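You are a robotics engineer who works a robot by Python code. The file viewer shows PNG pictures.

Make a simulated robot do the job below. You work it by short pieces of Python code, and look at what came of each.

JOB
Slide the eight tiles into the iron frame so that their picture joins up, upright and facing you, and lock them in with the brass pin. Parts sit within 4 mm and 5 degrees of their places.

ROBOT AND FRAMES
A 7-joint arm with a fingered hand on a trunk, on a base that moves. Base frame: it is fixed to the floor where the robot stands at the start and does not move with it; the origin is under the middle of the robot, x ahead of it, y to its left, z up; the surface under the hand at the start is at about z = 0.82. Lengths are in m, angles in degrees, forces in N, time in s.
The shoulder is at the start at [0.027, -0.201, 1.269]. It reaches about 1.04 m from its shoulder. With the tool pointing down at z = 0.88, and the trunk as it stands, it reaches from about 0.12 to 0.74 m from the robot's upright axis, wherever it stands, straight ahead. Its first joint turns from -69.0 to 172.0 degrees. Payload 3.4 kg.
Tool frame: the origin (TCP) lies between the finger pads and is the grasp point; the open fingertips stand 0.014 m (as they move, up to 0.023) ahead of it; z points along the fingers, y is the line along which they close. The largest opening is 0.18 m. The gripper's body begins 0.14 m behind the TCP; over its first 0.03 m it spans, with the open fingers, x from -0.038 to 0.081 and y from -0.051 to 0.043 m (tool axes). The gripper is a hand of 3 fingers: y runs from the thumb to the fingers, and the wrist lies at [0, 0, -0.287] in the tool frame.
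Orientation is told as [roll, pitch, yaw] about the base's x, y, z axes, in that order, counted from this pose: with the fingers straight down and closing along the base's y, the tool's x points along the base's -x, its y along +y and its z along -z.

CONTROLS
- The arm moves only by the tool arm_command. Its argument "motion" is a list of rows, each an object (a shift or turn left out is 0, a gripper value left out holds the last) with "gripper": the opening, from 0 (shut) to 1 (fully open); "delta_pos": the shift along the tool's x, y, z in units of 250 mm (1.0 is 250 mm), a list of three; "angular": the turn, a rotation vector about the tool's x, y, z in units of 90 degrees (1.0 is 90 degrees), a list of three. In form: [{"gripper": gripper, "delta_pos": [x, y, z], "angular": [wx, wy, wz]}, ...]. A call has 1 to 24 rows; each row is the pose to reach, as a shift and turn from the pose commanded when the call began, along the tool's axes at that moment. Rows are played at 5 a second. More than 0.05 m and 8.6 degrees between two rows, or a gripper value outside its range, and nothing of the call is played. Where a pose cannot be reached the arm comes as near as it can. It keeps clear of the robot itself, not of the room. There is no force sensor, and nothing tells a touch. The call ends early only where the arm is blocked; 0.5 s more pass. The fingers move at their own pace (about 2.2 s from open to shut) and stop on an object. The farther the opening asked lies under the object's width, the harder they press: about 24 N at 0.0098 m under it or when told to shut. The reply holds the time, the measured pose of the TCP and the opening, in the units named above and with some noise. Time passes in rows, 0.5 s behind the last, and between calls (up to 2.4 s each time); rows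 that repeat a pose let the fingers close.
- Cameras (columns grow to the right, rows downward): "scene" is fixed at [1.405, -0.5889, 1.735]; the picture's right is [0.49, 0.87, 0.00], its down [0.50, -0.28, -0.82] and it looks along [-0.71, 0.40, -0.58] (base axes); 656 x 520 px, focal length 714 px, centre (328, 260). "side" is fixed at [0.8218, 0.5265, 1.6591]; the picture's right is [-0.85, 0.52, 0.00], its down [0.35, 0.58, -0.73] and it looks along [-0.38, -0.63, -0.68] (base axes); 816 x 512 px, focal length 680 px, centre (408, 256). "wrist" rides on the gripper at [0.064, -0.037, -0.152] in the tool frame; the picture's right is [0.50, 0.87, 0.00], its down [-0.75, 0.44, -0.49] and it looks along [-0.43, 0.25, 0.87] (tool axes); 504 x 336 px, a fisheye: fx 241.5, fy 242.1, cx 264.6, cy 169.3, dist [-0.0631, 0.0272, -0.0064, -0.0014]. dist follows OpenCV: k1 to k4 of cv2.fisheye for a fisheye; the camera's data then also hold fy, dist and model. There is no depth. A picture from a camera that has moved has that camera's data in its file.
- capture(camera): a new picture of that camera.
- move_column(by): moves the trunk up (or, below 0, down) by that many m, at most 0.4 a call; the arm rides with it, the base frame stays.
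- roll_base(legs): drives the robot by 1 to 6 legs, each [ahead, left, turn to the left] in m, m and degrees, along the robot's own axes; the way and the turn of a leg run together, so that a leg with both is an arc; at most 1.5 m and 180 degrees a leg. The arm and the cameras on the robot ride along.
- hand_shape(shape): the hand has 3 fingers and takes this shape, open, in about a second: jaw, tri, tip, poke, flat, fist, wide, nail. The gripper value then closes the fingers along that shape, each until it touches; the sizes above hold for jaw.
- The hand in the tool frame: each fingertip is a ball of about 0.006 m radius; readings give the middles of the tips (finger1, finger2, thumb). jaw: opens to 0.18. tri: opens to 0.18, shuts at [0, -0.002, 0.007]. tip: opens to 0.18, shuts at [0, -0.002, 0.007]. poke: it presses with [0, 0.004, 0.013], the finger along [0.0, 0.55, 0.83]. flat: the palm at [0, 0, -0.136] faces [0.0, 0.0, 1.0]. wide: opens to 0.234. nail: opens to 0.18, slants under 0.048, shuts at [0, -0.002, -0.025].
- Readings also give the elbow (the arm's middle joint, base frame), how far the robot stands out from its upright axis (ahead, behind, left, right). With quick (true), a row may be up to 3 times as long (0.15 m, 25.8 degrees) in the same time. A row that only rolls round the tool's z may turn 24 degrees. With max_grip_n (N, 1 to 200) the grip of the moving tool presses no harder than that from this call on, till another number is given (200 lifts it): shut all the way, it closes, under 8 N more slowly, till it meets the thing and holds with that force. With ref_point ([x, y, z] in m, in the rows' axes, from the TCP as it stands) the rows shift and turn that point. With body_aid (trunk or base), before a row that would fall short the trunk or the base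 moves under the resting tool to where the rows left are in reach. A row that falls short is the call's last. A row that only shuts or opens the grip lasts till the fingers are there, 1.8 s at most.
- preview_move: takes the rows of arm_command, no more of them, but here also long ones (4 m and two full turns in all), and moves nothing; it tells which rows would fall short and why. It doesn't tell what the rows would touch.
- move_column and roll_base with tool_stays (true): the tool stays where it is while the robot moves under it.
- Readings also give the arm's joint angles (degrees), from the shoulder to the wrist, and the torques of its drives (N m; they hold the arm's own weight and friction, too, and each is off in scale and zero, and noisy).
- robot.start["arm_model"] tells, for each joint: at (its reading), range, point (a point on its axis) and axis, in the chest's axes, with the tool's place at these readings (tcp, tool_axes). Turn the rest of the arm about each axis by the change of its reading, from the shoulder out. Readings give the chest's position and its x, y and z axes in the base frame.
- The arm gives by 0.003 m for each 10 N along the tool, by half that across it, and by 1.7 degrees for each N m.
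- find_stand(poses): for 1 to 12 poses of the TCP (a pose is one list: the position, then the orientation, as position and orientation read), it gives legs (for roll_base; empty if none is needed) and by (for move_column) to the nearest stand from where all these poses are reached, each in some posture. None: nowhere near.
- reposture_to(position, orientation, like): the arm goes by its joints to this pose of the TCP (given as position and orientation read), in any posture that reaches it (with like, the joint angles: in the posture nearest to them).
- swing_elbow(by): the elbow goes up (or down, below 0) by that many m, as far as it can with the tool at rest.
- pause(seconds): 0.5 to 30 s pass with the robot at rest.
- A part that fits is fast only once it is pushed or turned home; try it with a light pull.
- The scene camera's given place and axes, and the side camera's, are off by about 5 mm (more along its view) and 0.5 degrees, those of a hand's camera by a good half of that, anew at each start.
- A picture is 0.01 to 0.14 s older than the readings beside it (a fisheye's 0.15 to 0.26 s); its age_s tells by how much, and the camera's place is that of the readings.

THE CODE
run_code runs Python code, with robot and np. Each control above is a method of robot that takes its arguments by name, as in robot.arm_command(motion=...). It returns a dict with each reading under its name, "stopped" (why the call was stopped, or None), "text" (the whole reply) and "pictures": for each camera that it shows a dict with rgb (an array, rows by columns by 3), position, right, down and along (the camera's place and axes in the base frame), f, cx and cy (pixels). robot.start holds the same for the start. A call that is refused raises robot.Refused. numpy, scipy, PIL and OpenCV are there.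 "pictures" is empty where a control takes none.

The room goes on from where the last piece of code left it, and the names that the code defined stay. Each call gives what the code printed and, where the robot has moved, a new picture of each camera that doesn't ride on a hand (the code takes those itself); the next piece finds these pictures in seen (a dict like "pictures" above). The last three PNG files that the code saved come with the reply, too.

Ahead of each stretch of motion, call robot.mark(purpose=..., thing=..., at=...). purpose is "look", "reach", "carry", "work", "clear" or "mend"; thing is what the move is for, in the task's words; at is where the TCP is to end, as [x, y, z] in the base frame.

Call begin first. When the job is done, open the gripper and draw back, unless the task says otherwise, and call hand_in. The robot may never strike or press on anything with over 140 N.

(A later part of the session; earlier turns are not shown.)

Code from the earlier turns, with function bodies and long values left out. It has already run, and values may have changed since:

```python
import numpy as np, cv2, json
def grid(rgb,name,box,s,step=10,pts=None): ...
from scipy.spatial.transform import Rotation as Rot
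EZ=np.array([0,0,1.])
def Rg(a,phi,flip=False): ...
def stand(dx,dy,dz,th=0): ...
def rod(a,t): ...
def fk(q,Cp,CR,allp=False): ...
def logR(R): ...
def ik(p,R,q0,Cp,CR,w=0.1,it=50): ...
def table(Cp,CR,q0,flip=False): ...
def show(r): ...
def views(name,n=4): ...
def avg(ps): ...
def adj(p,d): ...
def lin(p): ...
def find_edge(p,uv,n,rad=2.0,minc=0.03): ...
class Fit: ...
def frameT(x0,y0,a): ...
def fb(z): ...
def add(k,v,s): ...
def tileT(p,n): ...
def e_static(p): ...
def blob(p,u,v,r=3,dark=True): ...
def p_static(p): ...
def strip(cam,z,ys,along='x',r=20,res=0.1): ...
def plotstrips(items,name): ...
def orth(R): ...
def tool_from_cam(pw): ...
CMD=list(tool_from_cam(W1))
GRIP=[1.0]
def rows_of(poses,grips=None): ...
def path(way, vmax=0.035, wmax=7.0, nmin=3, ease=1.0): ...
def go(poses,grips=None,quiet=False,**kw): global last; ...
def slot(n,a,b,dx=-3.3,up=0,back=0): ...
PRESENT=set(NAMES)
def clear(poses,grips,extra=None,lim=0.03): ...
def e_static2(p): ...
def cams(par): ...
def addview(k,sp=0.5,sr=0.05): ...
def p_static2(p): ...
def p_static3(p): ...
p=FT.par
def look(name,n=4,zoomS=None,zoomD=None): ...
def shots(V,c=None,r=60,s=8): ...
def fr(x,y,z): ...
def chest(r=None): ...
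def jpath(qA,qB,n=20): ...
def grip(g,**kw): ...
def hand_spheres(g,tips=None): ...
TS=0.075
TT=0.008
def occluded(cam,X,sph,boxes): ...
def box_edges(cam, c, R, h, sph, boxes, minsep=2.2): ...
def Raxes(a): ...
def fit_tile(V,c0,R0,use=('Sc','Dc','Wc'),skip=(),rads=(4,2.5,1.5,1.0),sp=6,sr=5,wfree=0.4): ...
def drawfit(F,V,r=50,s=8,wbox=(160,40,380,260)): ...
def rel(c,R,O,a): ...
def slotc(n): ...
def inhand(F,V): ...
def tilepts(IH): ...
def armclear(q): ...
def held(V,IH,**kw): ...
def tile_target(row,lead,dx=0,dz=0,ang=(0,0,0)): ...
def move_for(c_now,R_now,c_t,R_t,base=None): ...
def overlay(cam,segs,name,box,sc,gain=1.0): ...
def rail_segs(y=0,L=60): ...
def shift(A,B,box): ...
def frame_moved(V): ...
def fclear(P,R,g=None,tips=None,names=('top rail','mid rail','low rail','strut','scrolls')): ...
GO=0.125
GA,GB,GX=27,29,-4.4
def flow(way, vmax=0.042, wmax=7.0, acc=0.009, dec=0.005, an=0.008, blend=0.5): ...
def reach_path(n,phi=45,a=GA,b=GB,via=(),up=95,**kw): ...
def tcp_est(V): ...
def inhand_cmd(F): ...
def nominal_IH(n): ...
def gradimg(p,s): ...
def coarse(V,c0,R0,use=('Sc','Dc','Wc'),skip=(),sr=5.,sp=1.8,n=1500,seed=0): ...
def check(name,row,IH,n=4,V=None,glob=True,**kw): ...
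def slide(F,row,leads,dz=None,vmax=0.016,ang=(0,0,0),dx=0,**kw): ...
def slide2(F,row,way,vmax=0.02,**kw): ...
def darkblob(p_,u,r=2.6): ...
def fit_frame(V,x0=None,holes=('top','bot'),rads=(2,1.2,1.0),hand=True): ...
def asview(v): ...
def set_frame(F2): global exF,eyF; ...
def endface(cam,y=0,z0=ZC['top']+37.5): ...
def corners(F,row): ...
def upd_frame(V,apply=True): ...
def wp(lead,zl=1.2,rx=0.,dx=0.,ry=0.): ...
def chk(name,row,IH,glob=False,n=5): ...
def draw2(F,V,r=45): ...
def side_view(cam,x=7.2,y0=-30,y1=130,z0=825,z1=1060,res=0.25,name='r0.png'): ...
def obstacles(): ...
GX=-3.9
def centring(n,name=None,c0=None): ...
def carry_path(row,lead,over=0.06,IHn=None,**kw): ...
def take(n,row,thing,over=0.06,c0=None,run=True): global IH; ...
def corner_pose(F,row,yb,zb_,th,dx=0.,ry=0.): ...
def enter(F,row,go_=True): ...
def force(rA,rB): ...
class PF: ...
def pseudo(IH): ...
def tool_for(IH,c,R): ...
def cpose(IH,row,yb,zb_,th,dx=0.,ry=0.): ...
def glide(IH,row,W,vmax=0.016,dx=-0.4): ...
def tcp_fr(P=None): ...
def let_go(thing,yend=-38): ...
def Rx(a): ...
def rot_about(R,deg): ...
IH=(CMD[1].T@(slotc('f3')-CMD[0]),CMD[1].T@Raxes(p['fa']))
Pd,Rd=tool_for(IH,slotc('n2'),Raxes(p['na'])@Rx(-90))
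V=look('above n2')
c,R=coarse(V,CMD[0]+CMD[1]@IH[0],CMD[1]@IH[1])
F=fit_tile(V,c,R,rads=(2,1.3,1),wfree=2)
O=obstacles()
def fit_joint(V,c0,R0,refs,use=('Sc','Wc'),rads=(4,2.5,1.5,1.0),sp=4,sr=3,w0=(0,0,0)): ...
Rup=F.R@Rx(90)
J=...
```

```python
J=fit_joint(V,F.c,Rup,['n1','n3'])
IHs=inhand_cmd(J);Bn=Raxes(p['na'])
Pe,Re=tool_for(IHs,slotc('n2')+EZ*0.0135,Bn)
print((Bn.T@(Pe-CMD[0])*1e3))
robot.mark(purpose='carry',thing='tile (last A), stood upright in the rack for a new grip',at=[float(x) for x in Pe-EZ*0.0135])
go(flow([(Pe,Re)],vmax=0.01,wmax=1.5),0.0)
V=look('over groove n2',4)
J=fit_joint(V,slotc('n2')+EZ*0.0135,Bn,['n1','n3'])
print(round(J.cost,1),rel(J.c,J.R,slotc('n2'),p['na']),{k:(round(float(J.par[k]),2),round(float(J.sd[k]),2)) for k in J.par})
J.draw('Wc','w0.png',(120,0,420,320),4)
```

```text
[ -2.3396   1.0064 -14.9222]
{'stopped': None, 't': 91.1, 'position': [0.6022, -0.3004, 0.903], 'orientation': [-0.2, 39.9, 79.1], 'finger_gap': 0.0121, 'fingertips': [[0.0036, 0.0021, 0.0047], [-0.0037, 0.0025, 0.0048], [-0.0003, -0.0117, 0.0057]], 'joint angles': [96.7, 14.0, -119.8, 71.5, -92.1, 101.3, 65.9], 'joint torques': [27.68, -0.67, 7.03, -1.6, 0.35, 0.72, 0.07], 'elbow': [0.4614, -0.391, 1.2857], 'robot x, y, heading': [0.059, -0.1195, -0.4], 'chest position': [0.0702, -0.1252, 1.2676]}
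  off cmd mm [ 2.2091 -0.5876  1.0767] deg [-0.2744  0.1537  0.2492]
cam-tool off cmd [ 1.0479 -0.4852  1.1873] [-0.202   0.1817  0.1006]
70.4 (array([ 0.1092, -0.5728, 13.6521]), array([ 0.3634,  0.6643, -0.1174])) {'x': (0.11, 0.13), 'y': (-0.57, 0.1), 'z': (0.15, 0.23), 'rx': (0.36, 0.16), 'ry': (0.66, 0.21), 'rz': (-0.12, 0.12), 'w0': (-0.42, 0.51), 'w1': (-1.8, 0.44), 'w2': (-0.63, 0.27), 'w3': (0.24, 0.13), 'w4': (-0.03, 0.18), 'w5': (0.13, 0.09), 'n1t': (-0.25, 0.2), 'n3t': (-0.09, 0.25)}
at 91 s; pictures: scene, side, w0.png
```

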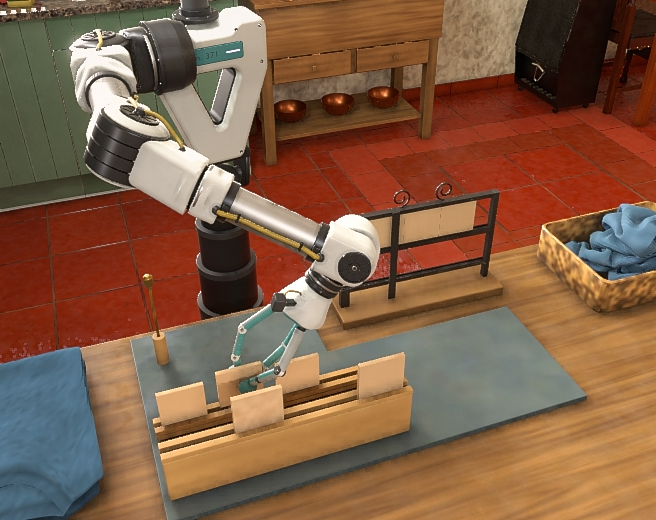

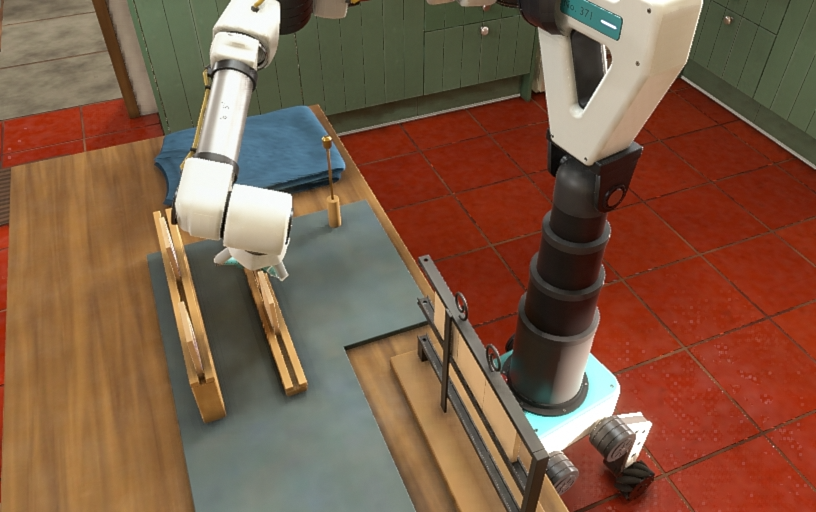

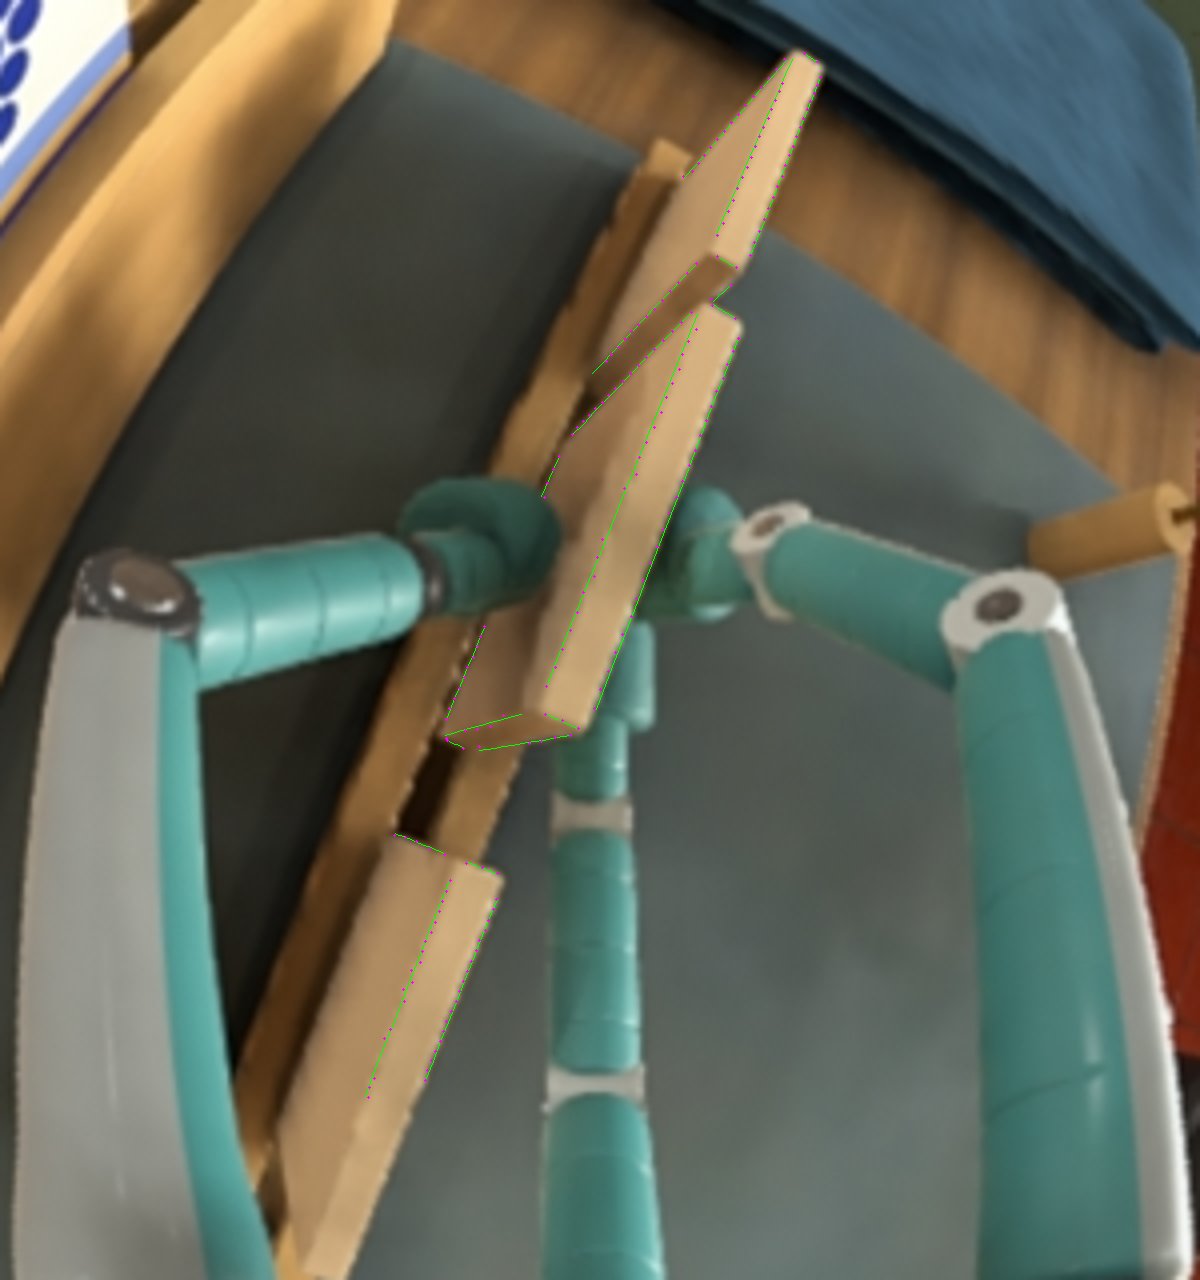

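```python
IHs=inhand_cmd(J)
Pe,Re=tool_for(IHs,slotc('n2')+EZ*0.0002+Bn[:,1]*(-0.0005),Bn@Rot.from_rotvec(np.radians([0,0.3,0])).as_matrix())
print((Bn.T@(Pe-CMD[0])*1e3))
go(flow([(Pe,Re)],vmax=0.006,wmax=1.5,acc=0.004,dec=0.002),0.0)
V=look('in groove n2',4)
J=fit_joint(V,slotc('n2'),Bn,['n1','n3'])
print(round(J.cost,1),rel(J.c,J.R,slotc('n2'),p['na']),{k:(round(float(J.par[k]),2),round(float(J.sd[k]),2)) for k in J.par})
J.draw('Wc','w0.png',(120,0,420,320),3)
```

```text
[ -0.1589   0.0874 -13.5597]
{'stopped': None, 't': 92.5, 'position': [0.5998, -0.3008, 0.8898], 'orientation': [-0.8, 39.8, 78.7], 'finger_gap': 0.0117, 'fingertips': [[0.0036, 0.0021, 0.0047], [-0.0037, 0.0025, 0.0048], [-0.0003, -0.0117, 0.0057]], 'joint angles': [95.5, 13.6, -120.2, 71.2, -92.9, 100.3, 66.7], 'joint torques': [26.01, -1.18, 6.73, -1.37, 0.52, 0.63, 0.06], 'elbow': [0.4677, -0.3884, 1.2779], 'robot x, y, heading': [0.059, -0.1195, -0.4], 'chest position': [0.07, -0.1251, 1.2676]}
  off cmd mm [-0.0481 -1.0994  1.4364] deg [ 0.1508 -0.0159  0.1146]
cam-tool off cmd [-0.8725  0.1425 -0.4834] [ 0.0411  0.0282 -0.0418]
52.6 (array([-0.6679, -0.6732,  0.0643]), array([0.0678, 0.0113, 0.1894])) {'x': (-0.67, 0.19), 'y': (-0.67, 0.17), 'z': (0.06, 0.25), 'rx': (0.07, 0.24), 'ry': (0.01, 0.3), 'rz': (0.19, 0.16), 'w0': (-0.37, 0.51), 'w1': (-2.58, 0.4), 'w2': (-2.24, 0.26), 'w3': (0.18, 0.13), 'w4': (0.13, 0.19), 'w5': (0.07, 0.09), 'n1t': (-0.32, 0.21), 'n3t': (-0.17, 0.24)}
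at 93 s; pictures: scene, side, w0.png
```

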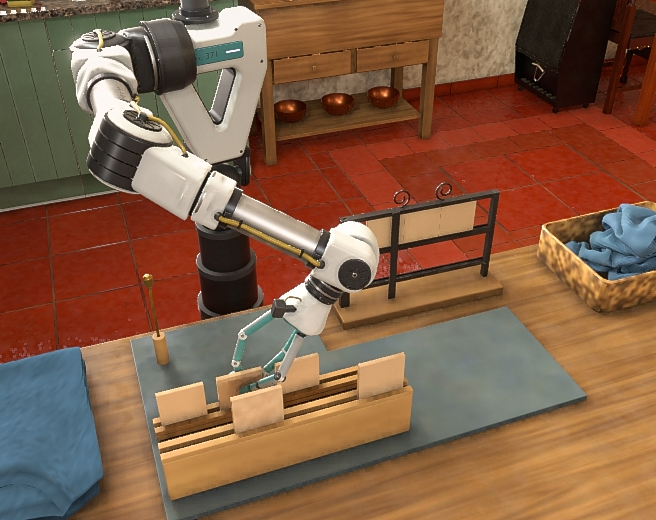

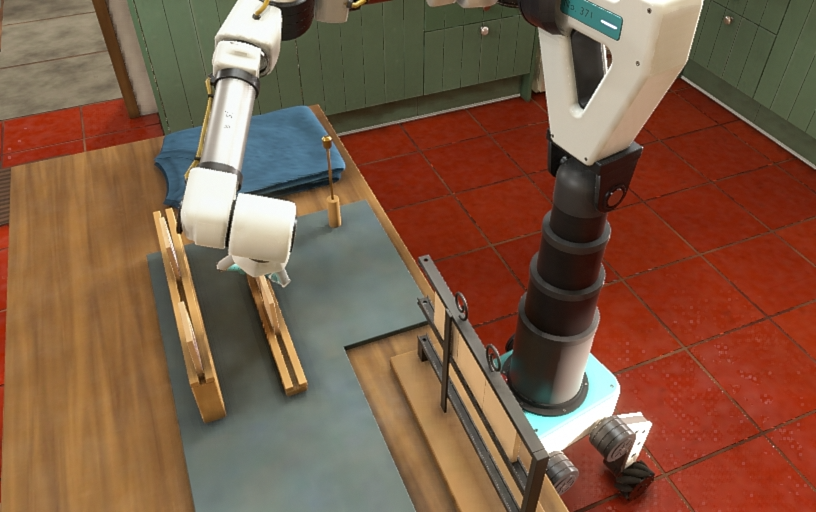

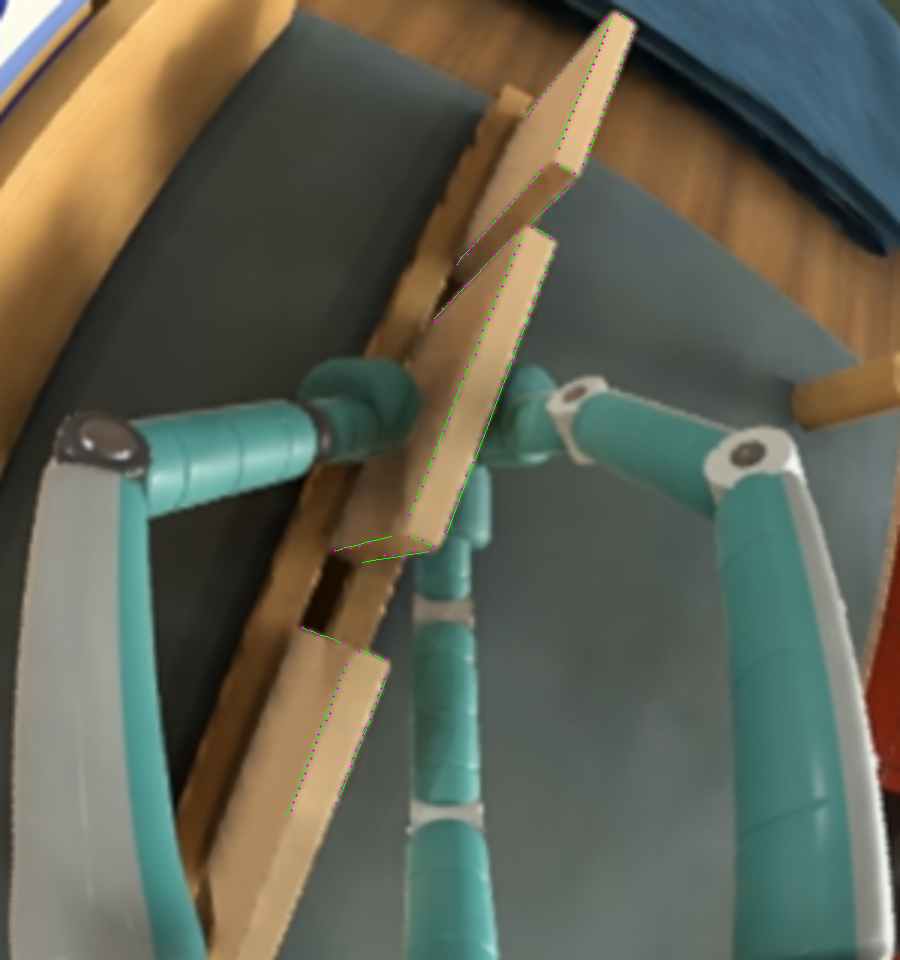

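```python
PRESENT.add('n2')
Pg,Rgp=slot('n2',GA,GB,GX),Rg(p['na'],45,True)
Pm=(CMD[0]+Pg)/2+EZ*0.016
ps=flow([(Pm,Rg(p['na'],2.5,True)),(Pg,Rgp)],acc=0.008,dec=0.006)
g0=GRIP[0];GRIP[0]=0.16;clear(ps,0.16,lim=0.04);GRIP[0]=g0
pv=robot.preview_move(motion=rows_of(ps,None));print(pv['text'][:600])
```

```text
rows 18 clearance: {('rack n', 'finger'): (np.float64(2.0), 0), ('n3', 'finger'): (np.float64(14.9), 0), ('n2', 'finger'): (np.float64(4.4), 17), ('table', 'finger'): (np.float64(24.6), 0), ('n1', 'finger'): (np.float64(13.9), 17), ('rack f', 'finger'): (np.float64(39.3), 17), ('n1', 'body'): (np.float64(37.7), 17)}
every row is in reach
fingertips at the last pose, as now bent (base frame): [[0.597, -0.319, 0.886], [0.598, -0.314, 0.892], [0.612, -0.318, 0.888]]
at 93 s; pictures: scene, side
```

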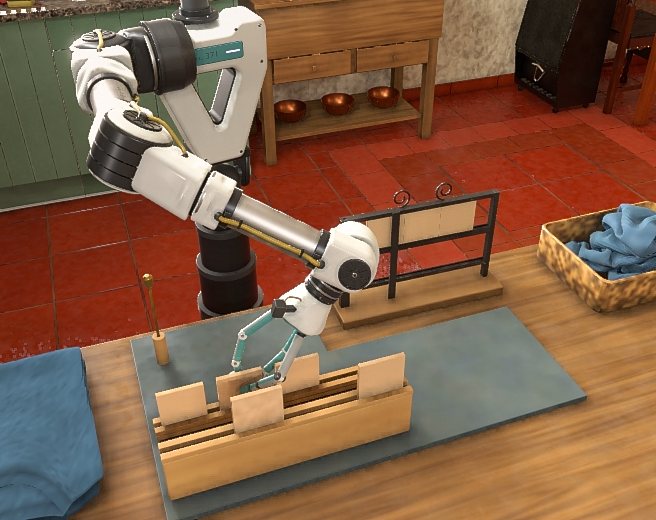

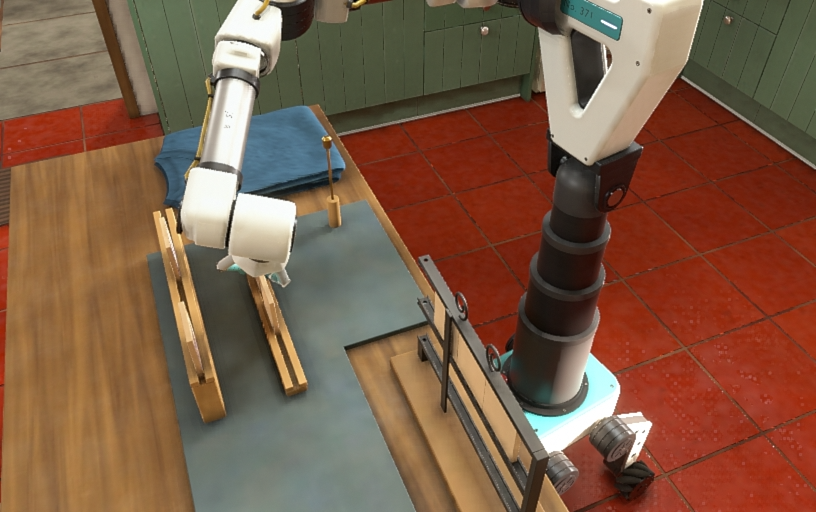

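```python
Pm=(CMD[0]+Pg)/2+EZ*0.035
ps=flow([(CMD[0]+EZ*0.012,CMD[1],(0.01,0.05)),(Pm,Rg(p['na'],2.5,True)),(Pg,Rgp)],acc=0.008,dec=0.005)
n=len(ps);gs=[min(0.24,GO+0.04*i,GO+0.04*(n-1-i)) for i in range(n)]
g0=GRIP[0];GRIP[0]=GO;clear(ps,gs,lim=0.04);GRIP[0]=g0
robot.mark(purpose='clear',thing='tile (last A)',at=[float(x) for x in CMD[0]])
grip(0.11,quiet=True)
robot.mark(purpose='reach',thing='tile (last A), new grip for sliding in',at=[float(x) for x in Pg])
go(ps,gs)
V,F=centring('n2')
drawfit(F,V)
```

```text
rows 19 clearance: {('rack n', 'finger'): (np.float64(4.3), 17), ('n3', 'finger'): (np.float64(14.4), 0), ('n2', 'finger'): (np.float64(2.2), 0), ('table', 'finger'): (np.float64(27.1), 16), ('n1', 'finger'): (np.float64(13.3), 18), ('rack f', 'finger'): (np.float64(39.3), 16), ('n1', 'body'): (np.float64(37.7), 18)}
{'stopped': None, 't': 98.0, 'position': [0.5986, -0.3212, 0.8924], 'orientation': [-0.2, -45.0, 80.9], 'finger_gap': 0.0242, 'fingertips': [[0.0167, 0.0086, 0.0068], [-0.0167, 0.0091, 0.0067], [0.0001, -0.0181, 0.007]], 'joint angles': [68.8, 66.5, -93.1, 88.1, -48.7, 50.1, 4.8], 'joint torques': [17.03, 5.28, 8.79, 1.88, 0.88, 0.09, -0.01], 'elbow': [0.2503, -0.6635, 1.1996], 'robot x, y, heading': [0.059, -0.1195, -0.4], 'chest position': [0.0685, -0.1284, 1.2725]}
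  off cmd mm [-0.4015 -0.7718  0.0545] deg [-0.0226 -0.1396  0.0149]
cam-tool off cmd [-1.6362  0.1374 -0.3019] [ 0.0069 -0.2426 -0.0191]
cost 44 tile vs slot (array([-0.357 , -0.6139, -0.2388]), array([ 0.0197, -0.9365,  0.1305]))
TCP-tile centre: cmd [-3.5 -9.9  8.7] reading [ -3.8 -10.7   8.8] cam [ -5.2 -10.    8.4] vision [ -5.2 -11.9   7.4]
at 98 s; pictures: scene, side, s0.png, w0.png
```

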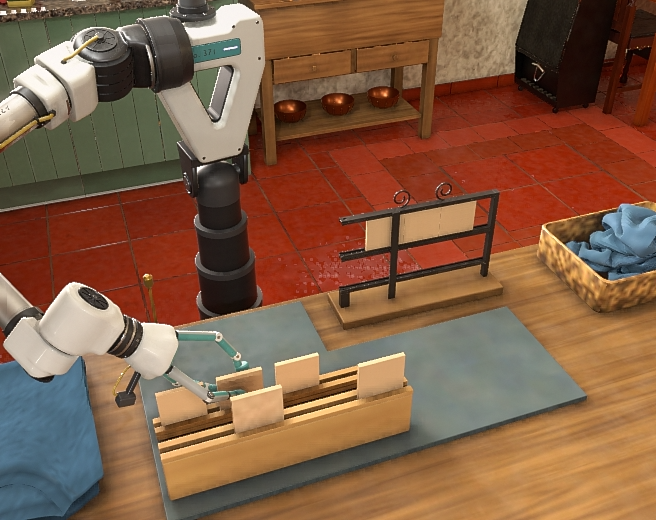

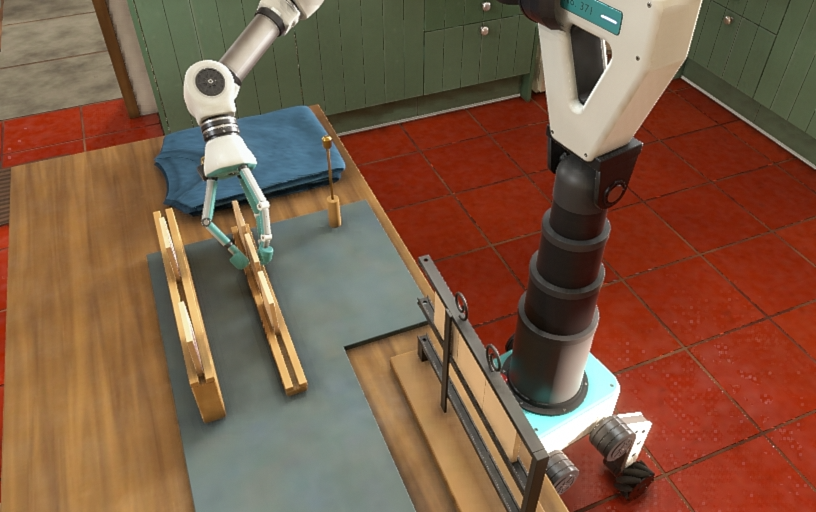

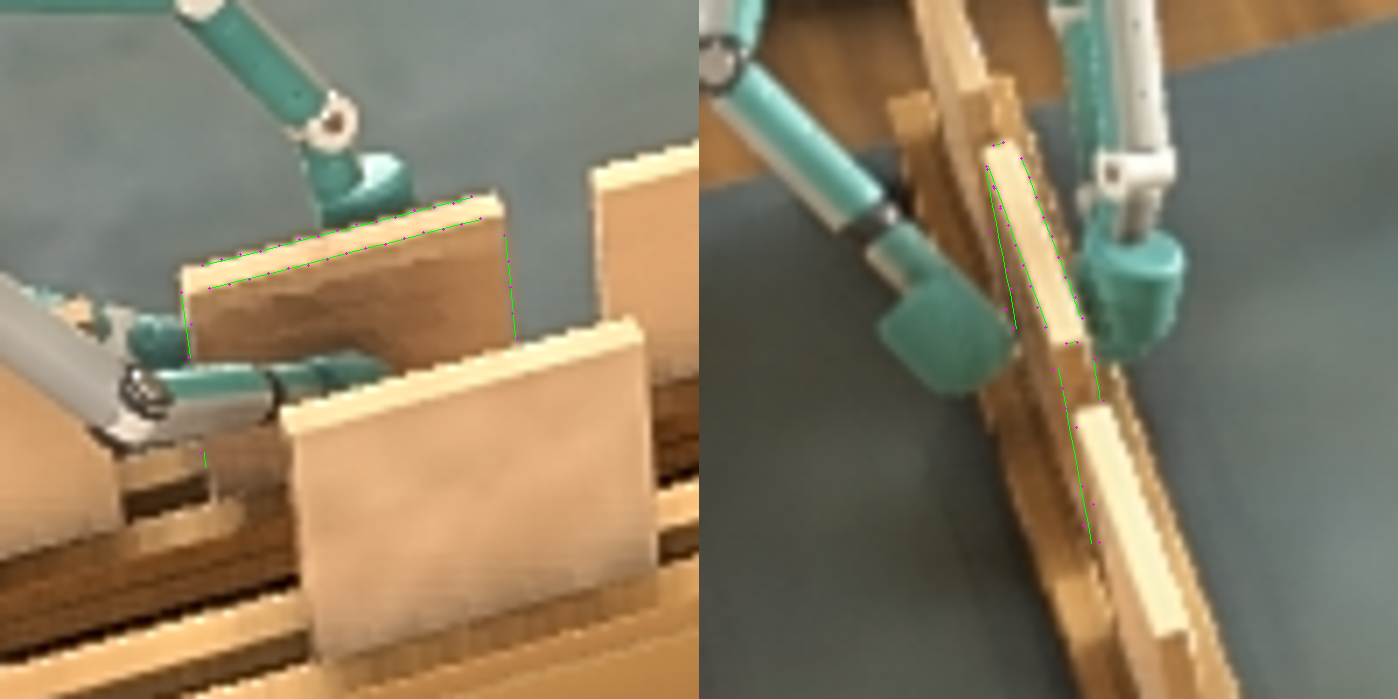

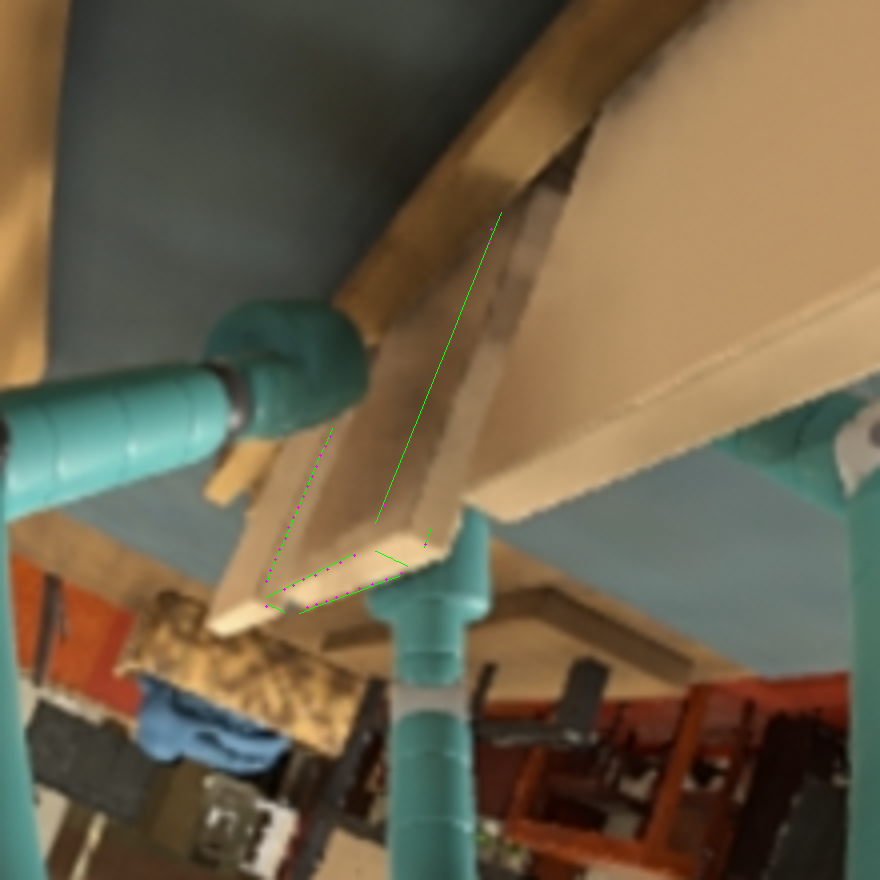

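```python
V,F=centring('n2')
F.draw('Wc','w0.png',(160,40,380,260),4)
```

```text
cam-tool off cmd [-1.6362  0.1374 -0.3019] [ 0.0069 -0.2426 -0.0191]
cost 41 tile vs slot (array([-0.5288, -0.6775, -0.2442]), array([-0.1828, -0.7392, -0.0123]))
TCP-tile centre: cmd [-3.4 -9.8  8.7] reading [ -3.6 -10.6   8.8] cam [ -5.  -10.    8.4] vision [ -5.1 -11.4   7.6]
at 98 s; pictures: w0.png
```

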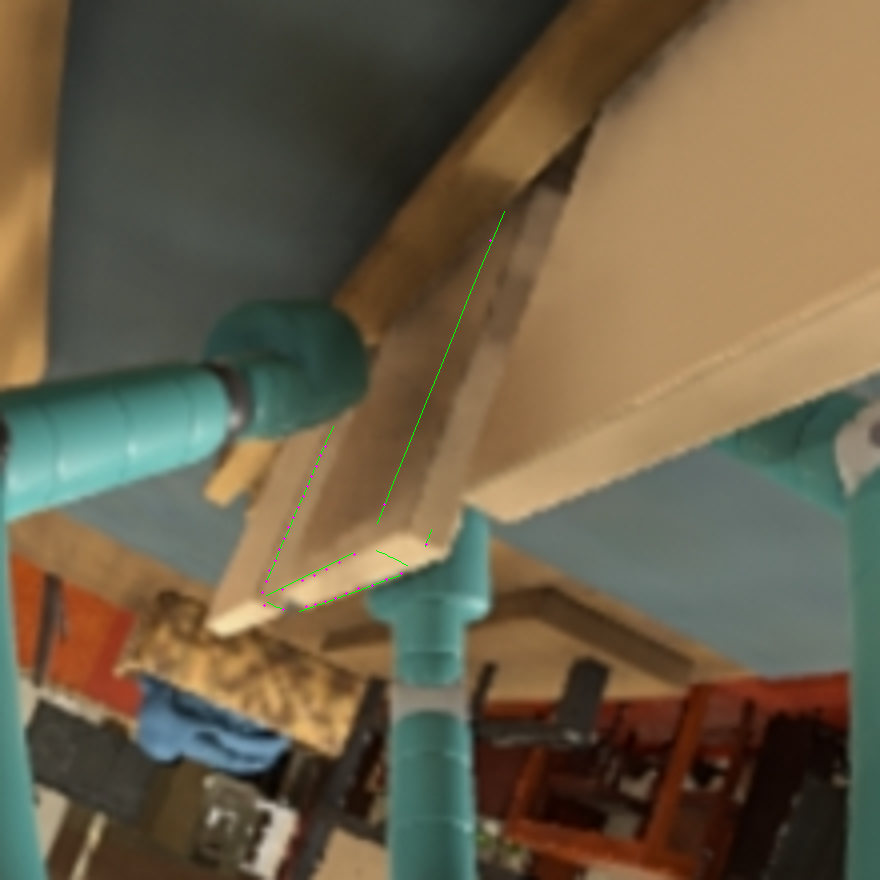

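```python
def boxsegs(c,R,col,h=np.array([TT,TS,TS])/2):
    out=[]
    for ax in range(3):
        o1,o2=[a for a in range(3) if a!=ax]
        for s1 in(-1,1):
            for s2 in(-1,1):
                A=np.zeros(3);A[o1]=s1*h[o1];A[o2]=s2*h[o2];B=A.copy();A[ax]=-h[ax];B[ax]=h[ax];out.append(([c+R@A,c+R@B],col))
    return out
segs=sum([boxsegs(slotc(n),Bn,col) for n,col in (('n1',(255,0,0)),('n2',(0,255,0)),('n3',(0,255,255)))],[])
overlay(V['Wc'],segs,'w0.png',(100,0,504,300),3)
r_=robot.capture(camera='wrist');print({k:v for k,v in r_['pictures']['wrist'].items() if k!='rgb'});print(r_['text'])
```

```text
{'position': array([ 0.609 , -0.477 ,  0.9543]), 'right': array([-0.9102, -0.2093, -0.3574]), 'down': array([-0.4035,  0.2527,  0.8794]), 'along': array([-0.0937,  0.9446, -0.3145]), 'f': 241.5, 'cx': 264.6, 'cy': 169.3, 'fy': 242.1, 'dist': array([-0.0631,  0.0272, -0.0064, -0.0014]), 'model': 'fisheye', 'age_s': 0.197}
taken
at 98 s; pictures: w0.png
```

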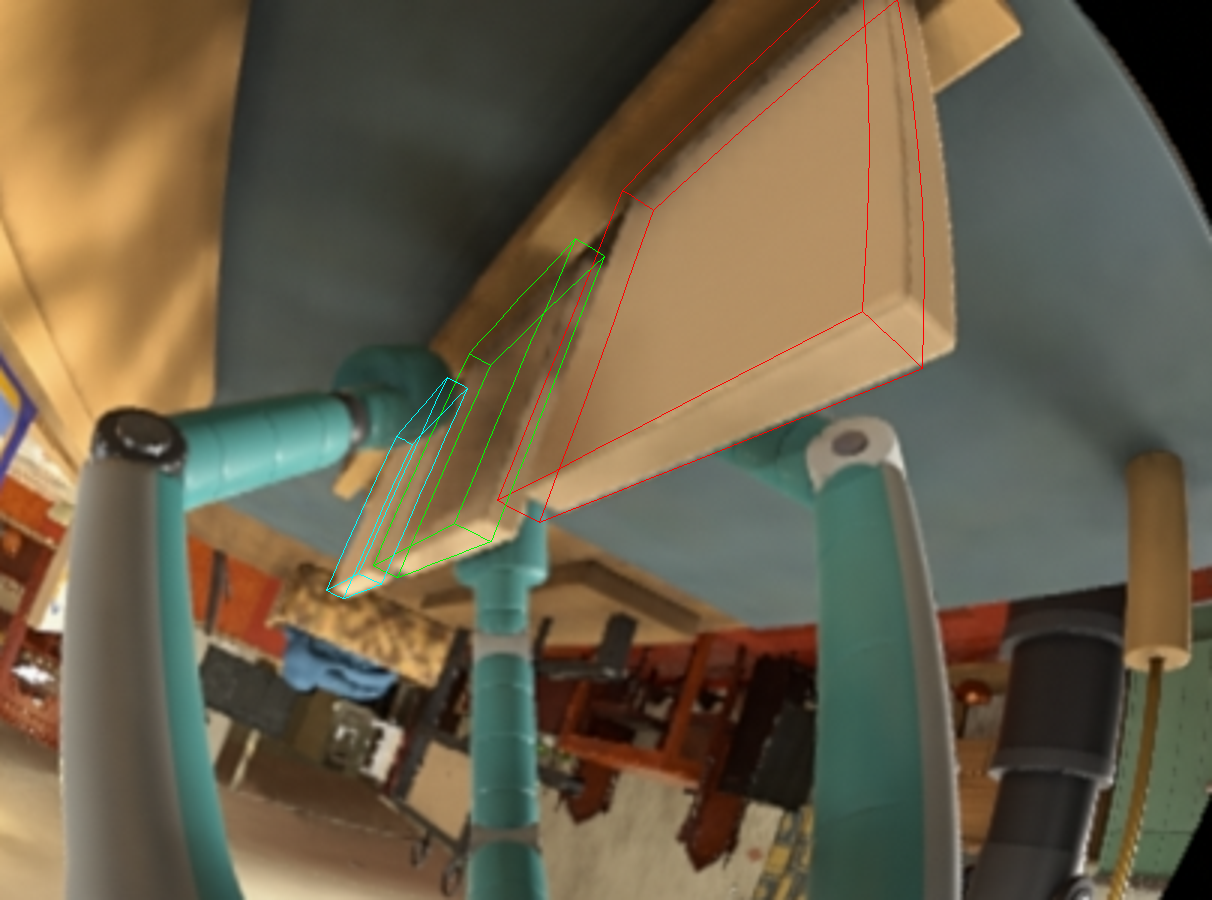

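```python
TH='tile 4 of the top row (last A)'
take('n2','top',TH,c0=slotc('n2')+Bn@np.array([-0.3,-0.6,0])*1e-3)
V,F,IH2=chk('A2 at mouth','top',IH,glob=True)
draw2(F,V)
```

```text
rows 17 clearance: {('rack n', 'finger'): (np.float64(11.7), 0), ('rack n', 'held'): (np.float64(-10.7), 0), ('rack f', 'finger'): (np.float64(42.0), 0), ('n3', 'held'): (np.float64(12.2), 5), ('n1', 'finger'): (np.float64(10.8), 0), ('n1', 'body'): (np.float64(37.7), 0), ('n1', 'camera'): (np.float64(41.3), 0), ('n1', 'held'): (np.float64(21.7), 0), ('table', 'finger'): (np.float64(35.0), 0), ('table', 'held'): (np.float64(12.6), 0), ('n3', 'finger'): (np.float64(43.5), 7), ('mid rail', 'held'): (np.float64(14.2), 16), ('top rail', 'held'): (np.float64(20.1), 16)}
{'stopped': None, 't': 103.2, 'position': [0.4366, -0.0982, 1.0085], 'orientation': [0.0, -49.6, 79.5], 'finger_gap': 0.0101, 'fingertips': [[0.0039, 0.003, 0.0049], [-0.0023, 0.0026, 0.0057], [0.0004, -0.0119, 0.0055]], 'joint angles': [87.6, 61.6, -100.8, 129.0, -84.8, 32.4, 69.2], 'joint torques': [15.35, -0.82, 7.81, 1.69, 0.95, -0.51, -0.01], 'elbow': [0.2926, -0.6455, 1.2447], 'robot x, y, heading': [0.059, -0.1195, -0.4], 'chest position': [0.0683, -0.127, 1.2658]}
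  off cmd mm [ 0.6022 -1.1274  0.5029] deg [ 0.0983 -0.0184  0.1674]
cam-tool off cmd [ 0.6322 -0.7309  2.2669] [ 0.0418 -0.0279  0.1501]
frame moved x,y [-0.2  -0.17] yaw 0.05 cost 17.2 | from start [1.9 3.3 0.2]
coarse [-63.3, -63.2, -63.2, -63.2, -63.2, -63.1, -62.9, -62.8]
cost 22.5 sd [0.11, 0.14, 0.16, 0.21, 0.16, 0.18] tile x,lead,z [  2.24 -18.91   0.74] ang [ 3.75 -1.22  0.08] | in hand [-1.5 -5.8 10.1] slip [ 2.3 -1.8  2.3] [-0.75 -1.21  0.12]
lead bottom [  2.96 -16.54   3.28]
lead top [  1.37 -21.45   3.11]
at 103 s; pictures: scene, side, s0.png
```

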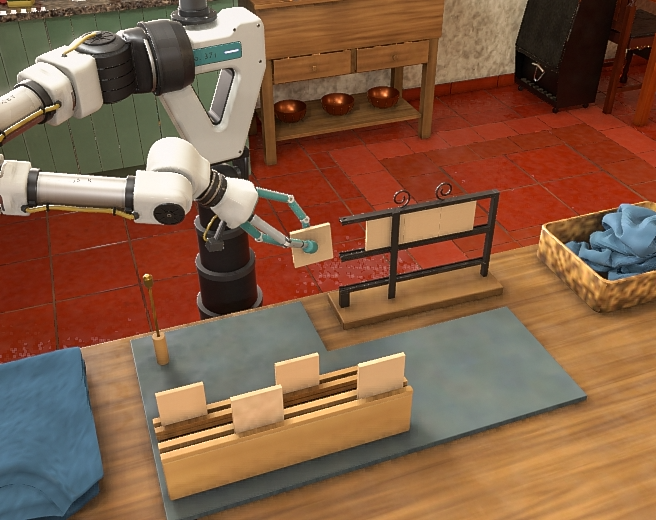

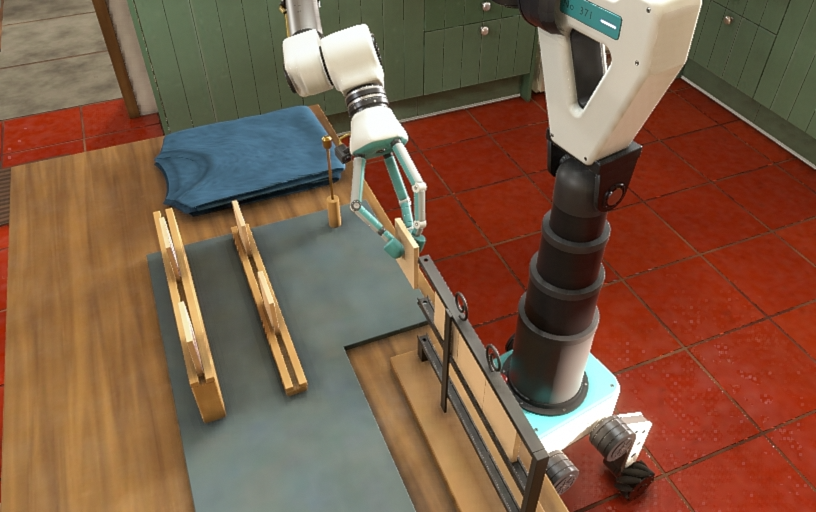

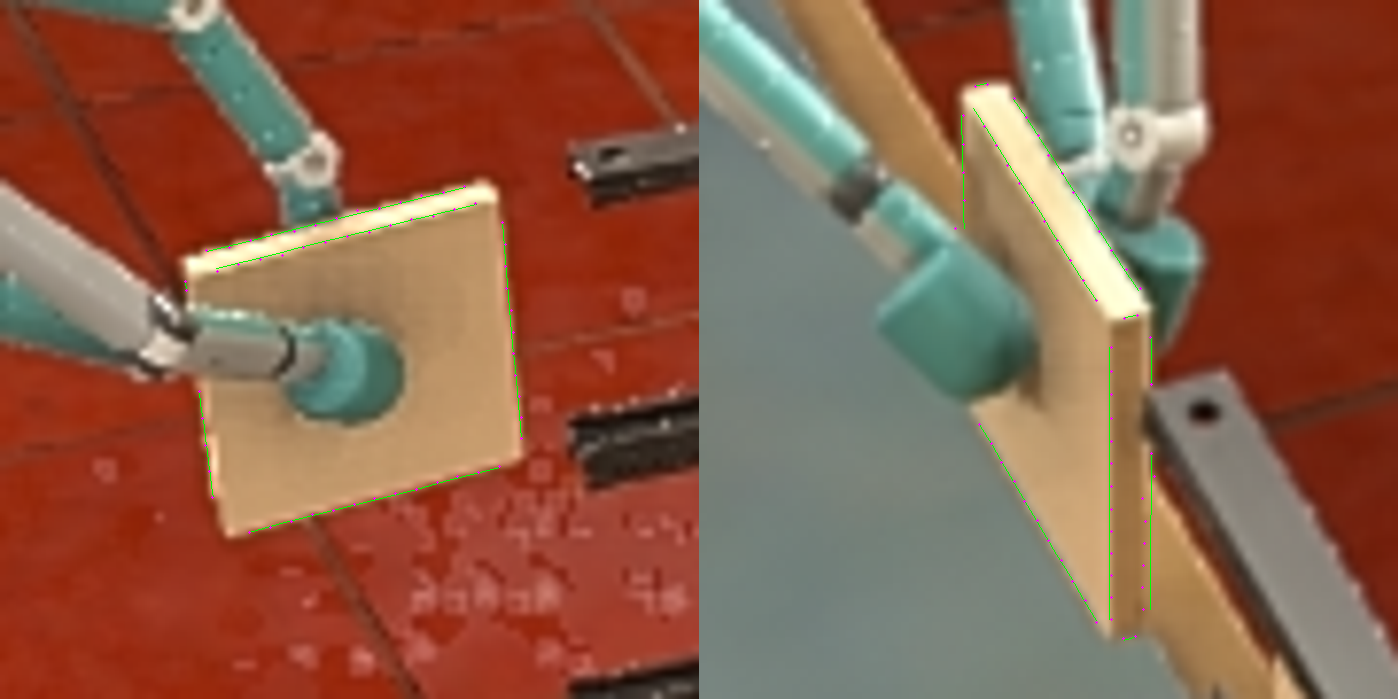

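```python
IH=IH2
def corner_in(IH,row,thing,dx=-0.2):
    W=[(-7,2.2,4.8,0),(2.0,1.8,4.8,0),(3.6,0.2,4.6,0)]
    ps=flow([(*cpose(IH,row,y,z,th,dx=dx,ry=ry),0.003) for y,z,th,ry in W],vmax=0.007,wmax=2,acc=0.004,dec=0.002,an=0.004)
    robot.mark(purpose='work',thing=thing,at=[float(x) for x in cpose(IH,row,86,0,0)[0]])
    go(ps,0.0)
corner_in(IH,'top',TH)
V,F,IH2=chk('A2 corner in','top',IH)
draw2(F,V)
```

```text
{'stopped': None, 't': 104.7, 'position': [0.4375, -0.0789, 1.0051], 'orientation': [2.3, -50.3, 77.8], 'finger_gap': 0.0105, 'fingertips': [[0.0037, 0.0023, 0.0049], [-0.0029, 0.0019, 0.0056], [0.0001, -0.0133, 0.0055]], 'joint angles': [86.7, 58.2, -100.7, 127.6, -86.0, 31.0, 72.1], 'joint torques': [16.11, -0.88, 7.66, 1.88, 0.8, -0.54, 0.04], 'elbow': [0.3117, -0.6327, 1.2402], 'robot x, y, heading': [0.059, -0.1195, -0.4], 'chest position': [0.0685, -0.1268, 1.2658]}
  off cmd mm [ 0.1726 -1.471   0.7785] deg [0.0195 0.2501 0.2569]
cam-tool off cmd [ 1.2854 -0.0106  1.8051] [0.145  0.2198 0.2594]
frame moved x,y [-0.18 -0.07] yaw 0.04 cost 18.2 | from start [2.  3.4 0.2]
cost 25.9 sd [0.12, 0.15, 0.18, 0.32, 0.16, 0.22] tile x,lead,z [ 0.34  1.31 -3.11] ang [ 5.59  0.51 -0.39] | in hand [-1.7 -6.4 10.7] slip [ 0.5  0.6 -0.2] [ 0.99  0.5  -0.41]
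lead bottom [0.29 4.78 0.72]
lead top [ 0.94 -2.53  0.36]
at 105 s; pictures: scene, side, s0.png
```

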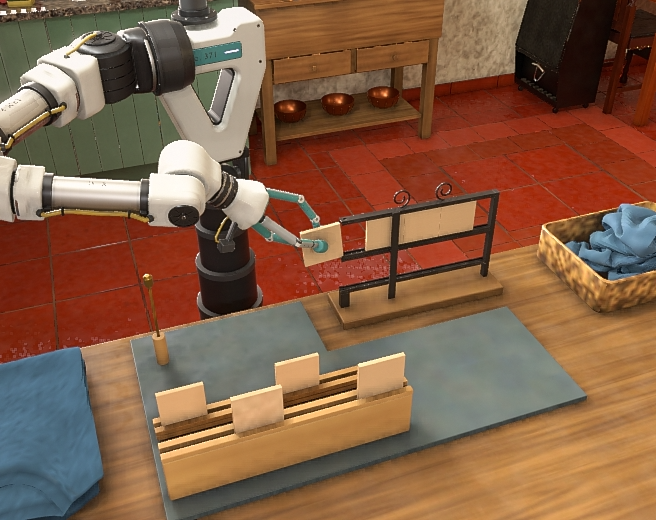

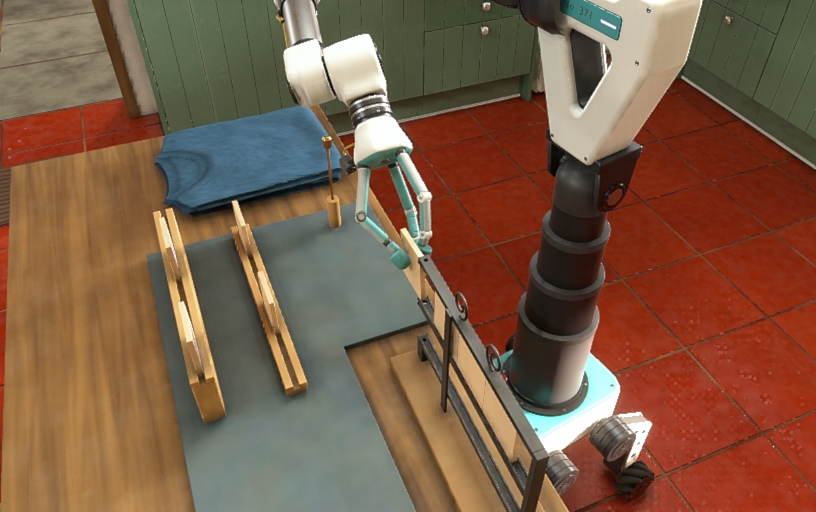

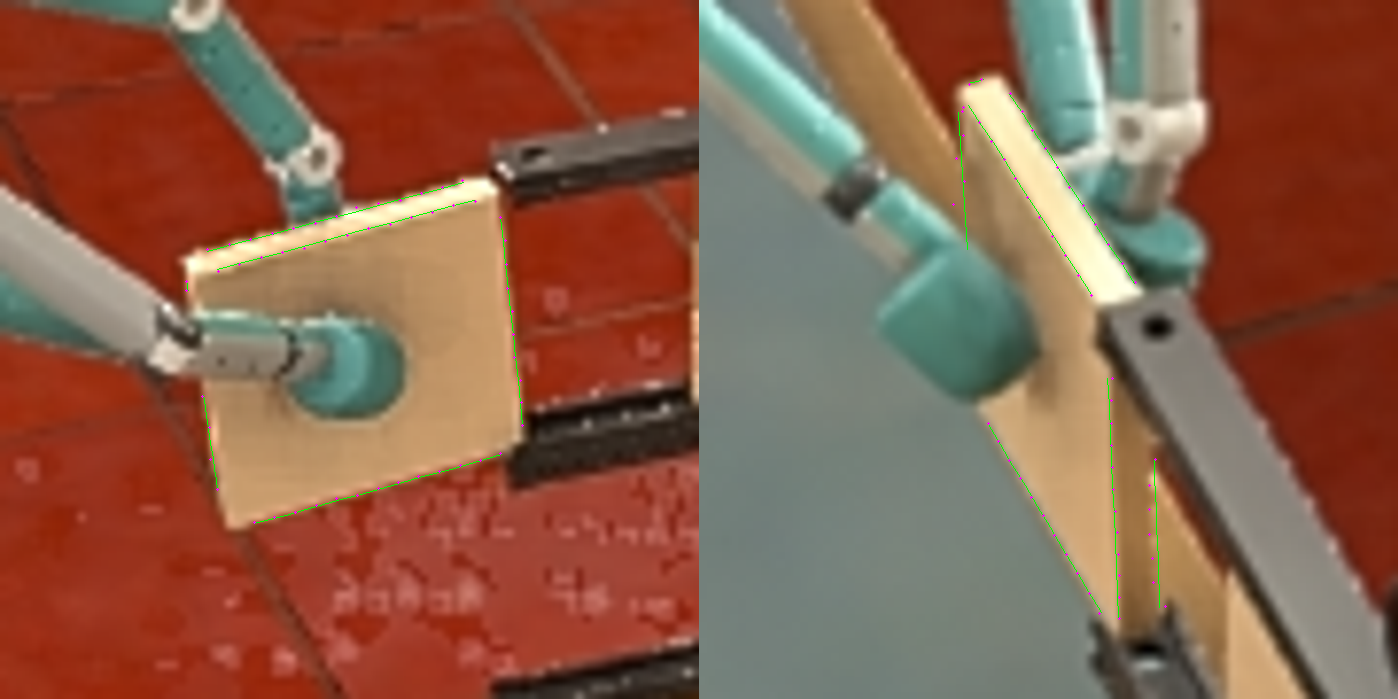

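```python
IH=IH2
def top_in(IH,row,dx=-0.2,dz=0.,ry=0.):
    W=[(4.0,-0.5,4.3),(4.2,-0.9,3.6),(5.5,-0.9,3.2),(8,-0.8,3.0),(10.5,-0.6,2.8)]
    ps=[cpose(IH,row,y,z+dz,th,dx=dx,ry=ry) for y,z,th in W]
    go(ps,0.0)
top_in(IH,'top',dx=-0.3)
V,F,IH2=chk('A2 both in','top',IH)
draw2(F,V)
```

```text
{'stopped': None, 't': 106.2, 'position': [0.4388, -0.0703, 1.0067], 'orientation': [1.4, -47.5, 78.4], 'finger_gap': 0.0105, 'fingertips': [[0.0051, 0.0012, 0.0048], [-0.0021, 0.0009, 0.0056], [0.0001, -0.0133, 0.0055]], 'joint angles': [89.2, 55.1, -100.5, 127.5, -89.3, 34.2, 78.5], 'joint torques': [17.08, -1.65, 7.53, 1.0, 0.75, -0.16, 0.01], 'elbow': [0.3282, -0.617, 1.2491], 'robot x, y, heading': [0.059, -0.1195, -0.4], 'chest position': [0.0683, -0.1269, 1.2659]}
  off cmd mm [ 0.6815 -0.5053  1.358 ] deg [-0.0053  0.245  -0.2128]
cam-tool off cmd [ 0.9151 -0.8649  1.5457] [ 0.1172  0.2998 -0.1657]
frame moved x,y [-0.18 -0.04] yaw 0.04 cost 18.9 | from start [2.  3.4 0.2]
cost 18.5 sd [0.11, 0.17, 0.18, 0.4, 0.16, 0.21] tile x,lead,z [-0.14  8.82 -2.55] ang [ 4.78 -0.37  0.25] | in hand [-1.7 -6.5 10.8] slip [ 0.2  0.1 -0.1] [ 1.98 -0.36  0.26]
lead bottom [-0.08 11.82  0.71]
lead top [-0.55  5.57  0.45]
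at 106 s; pictures: scene, side, s0.png
```

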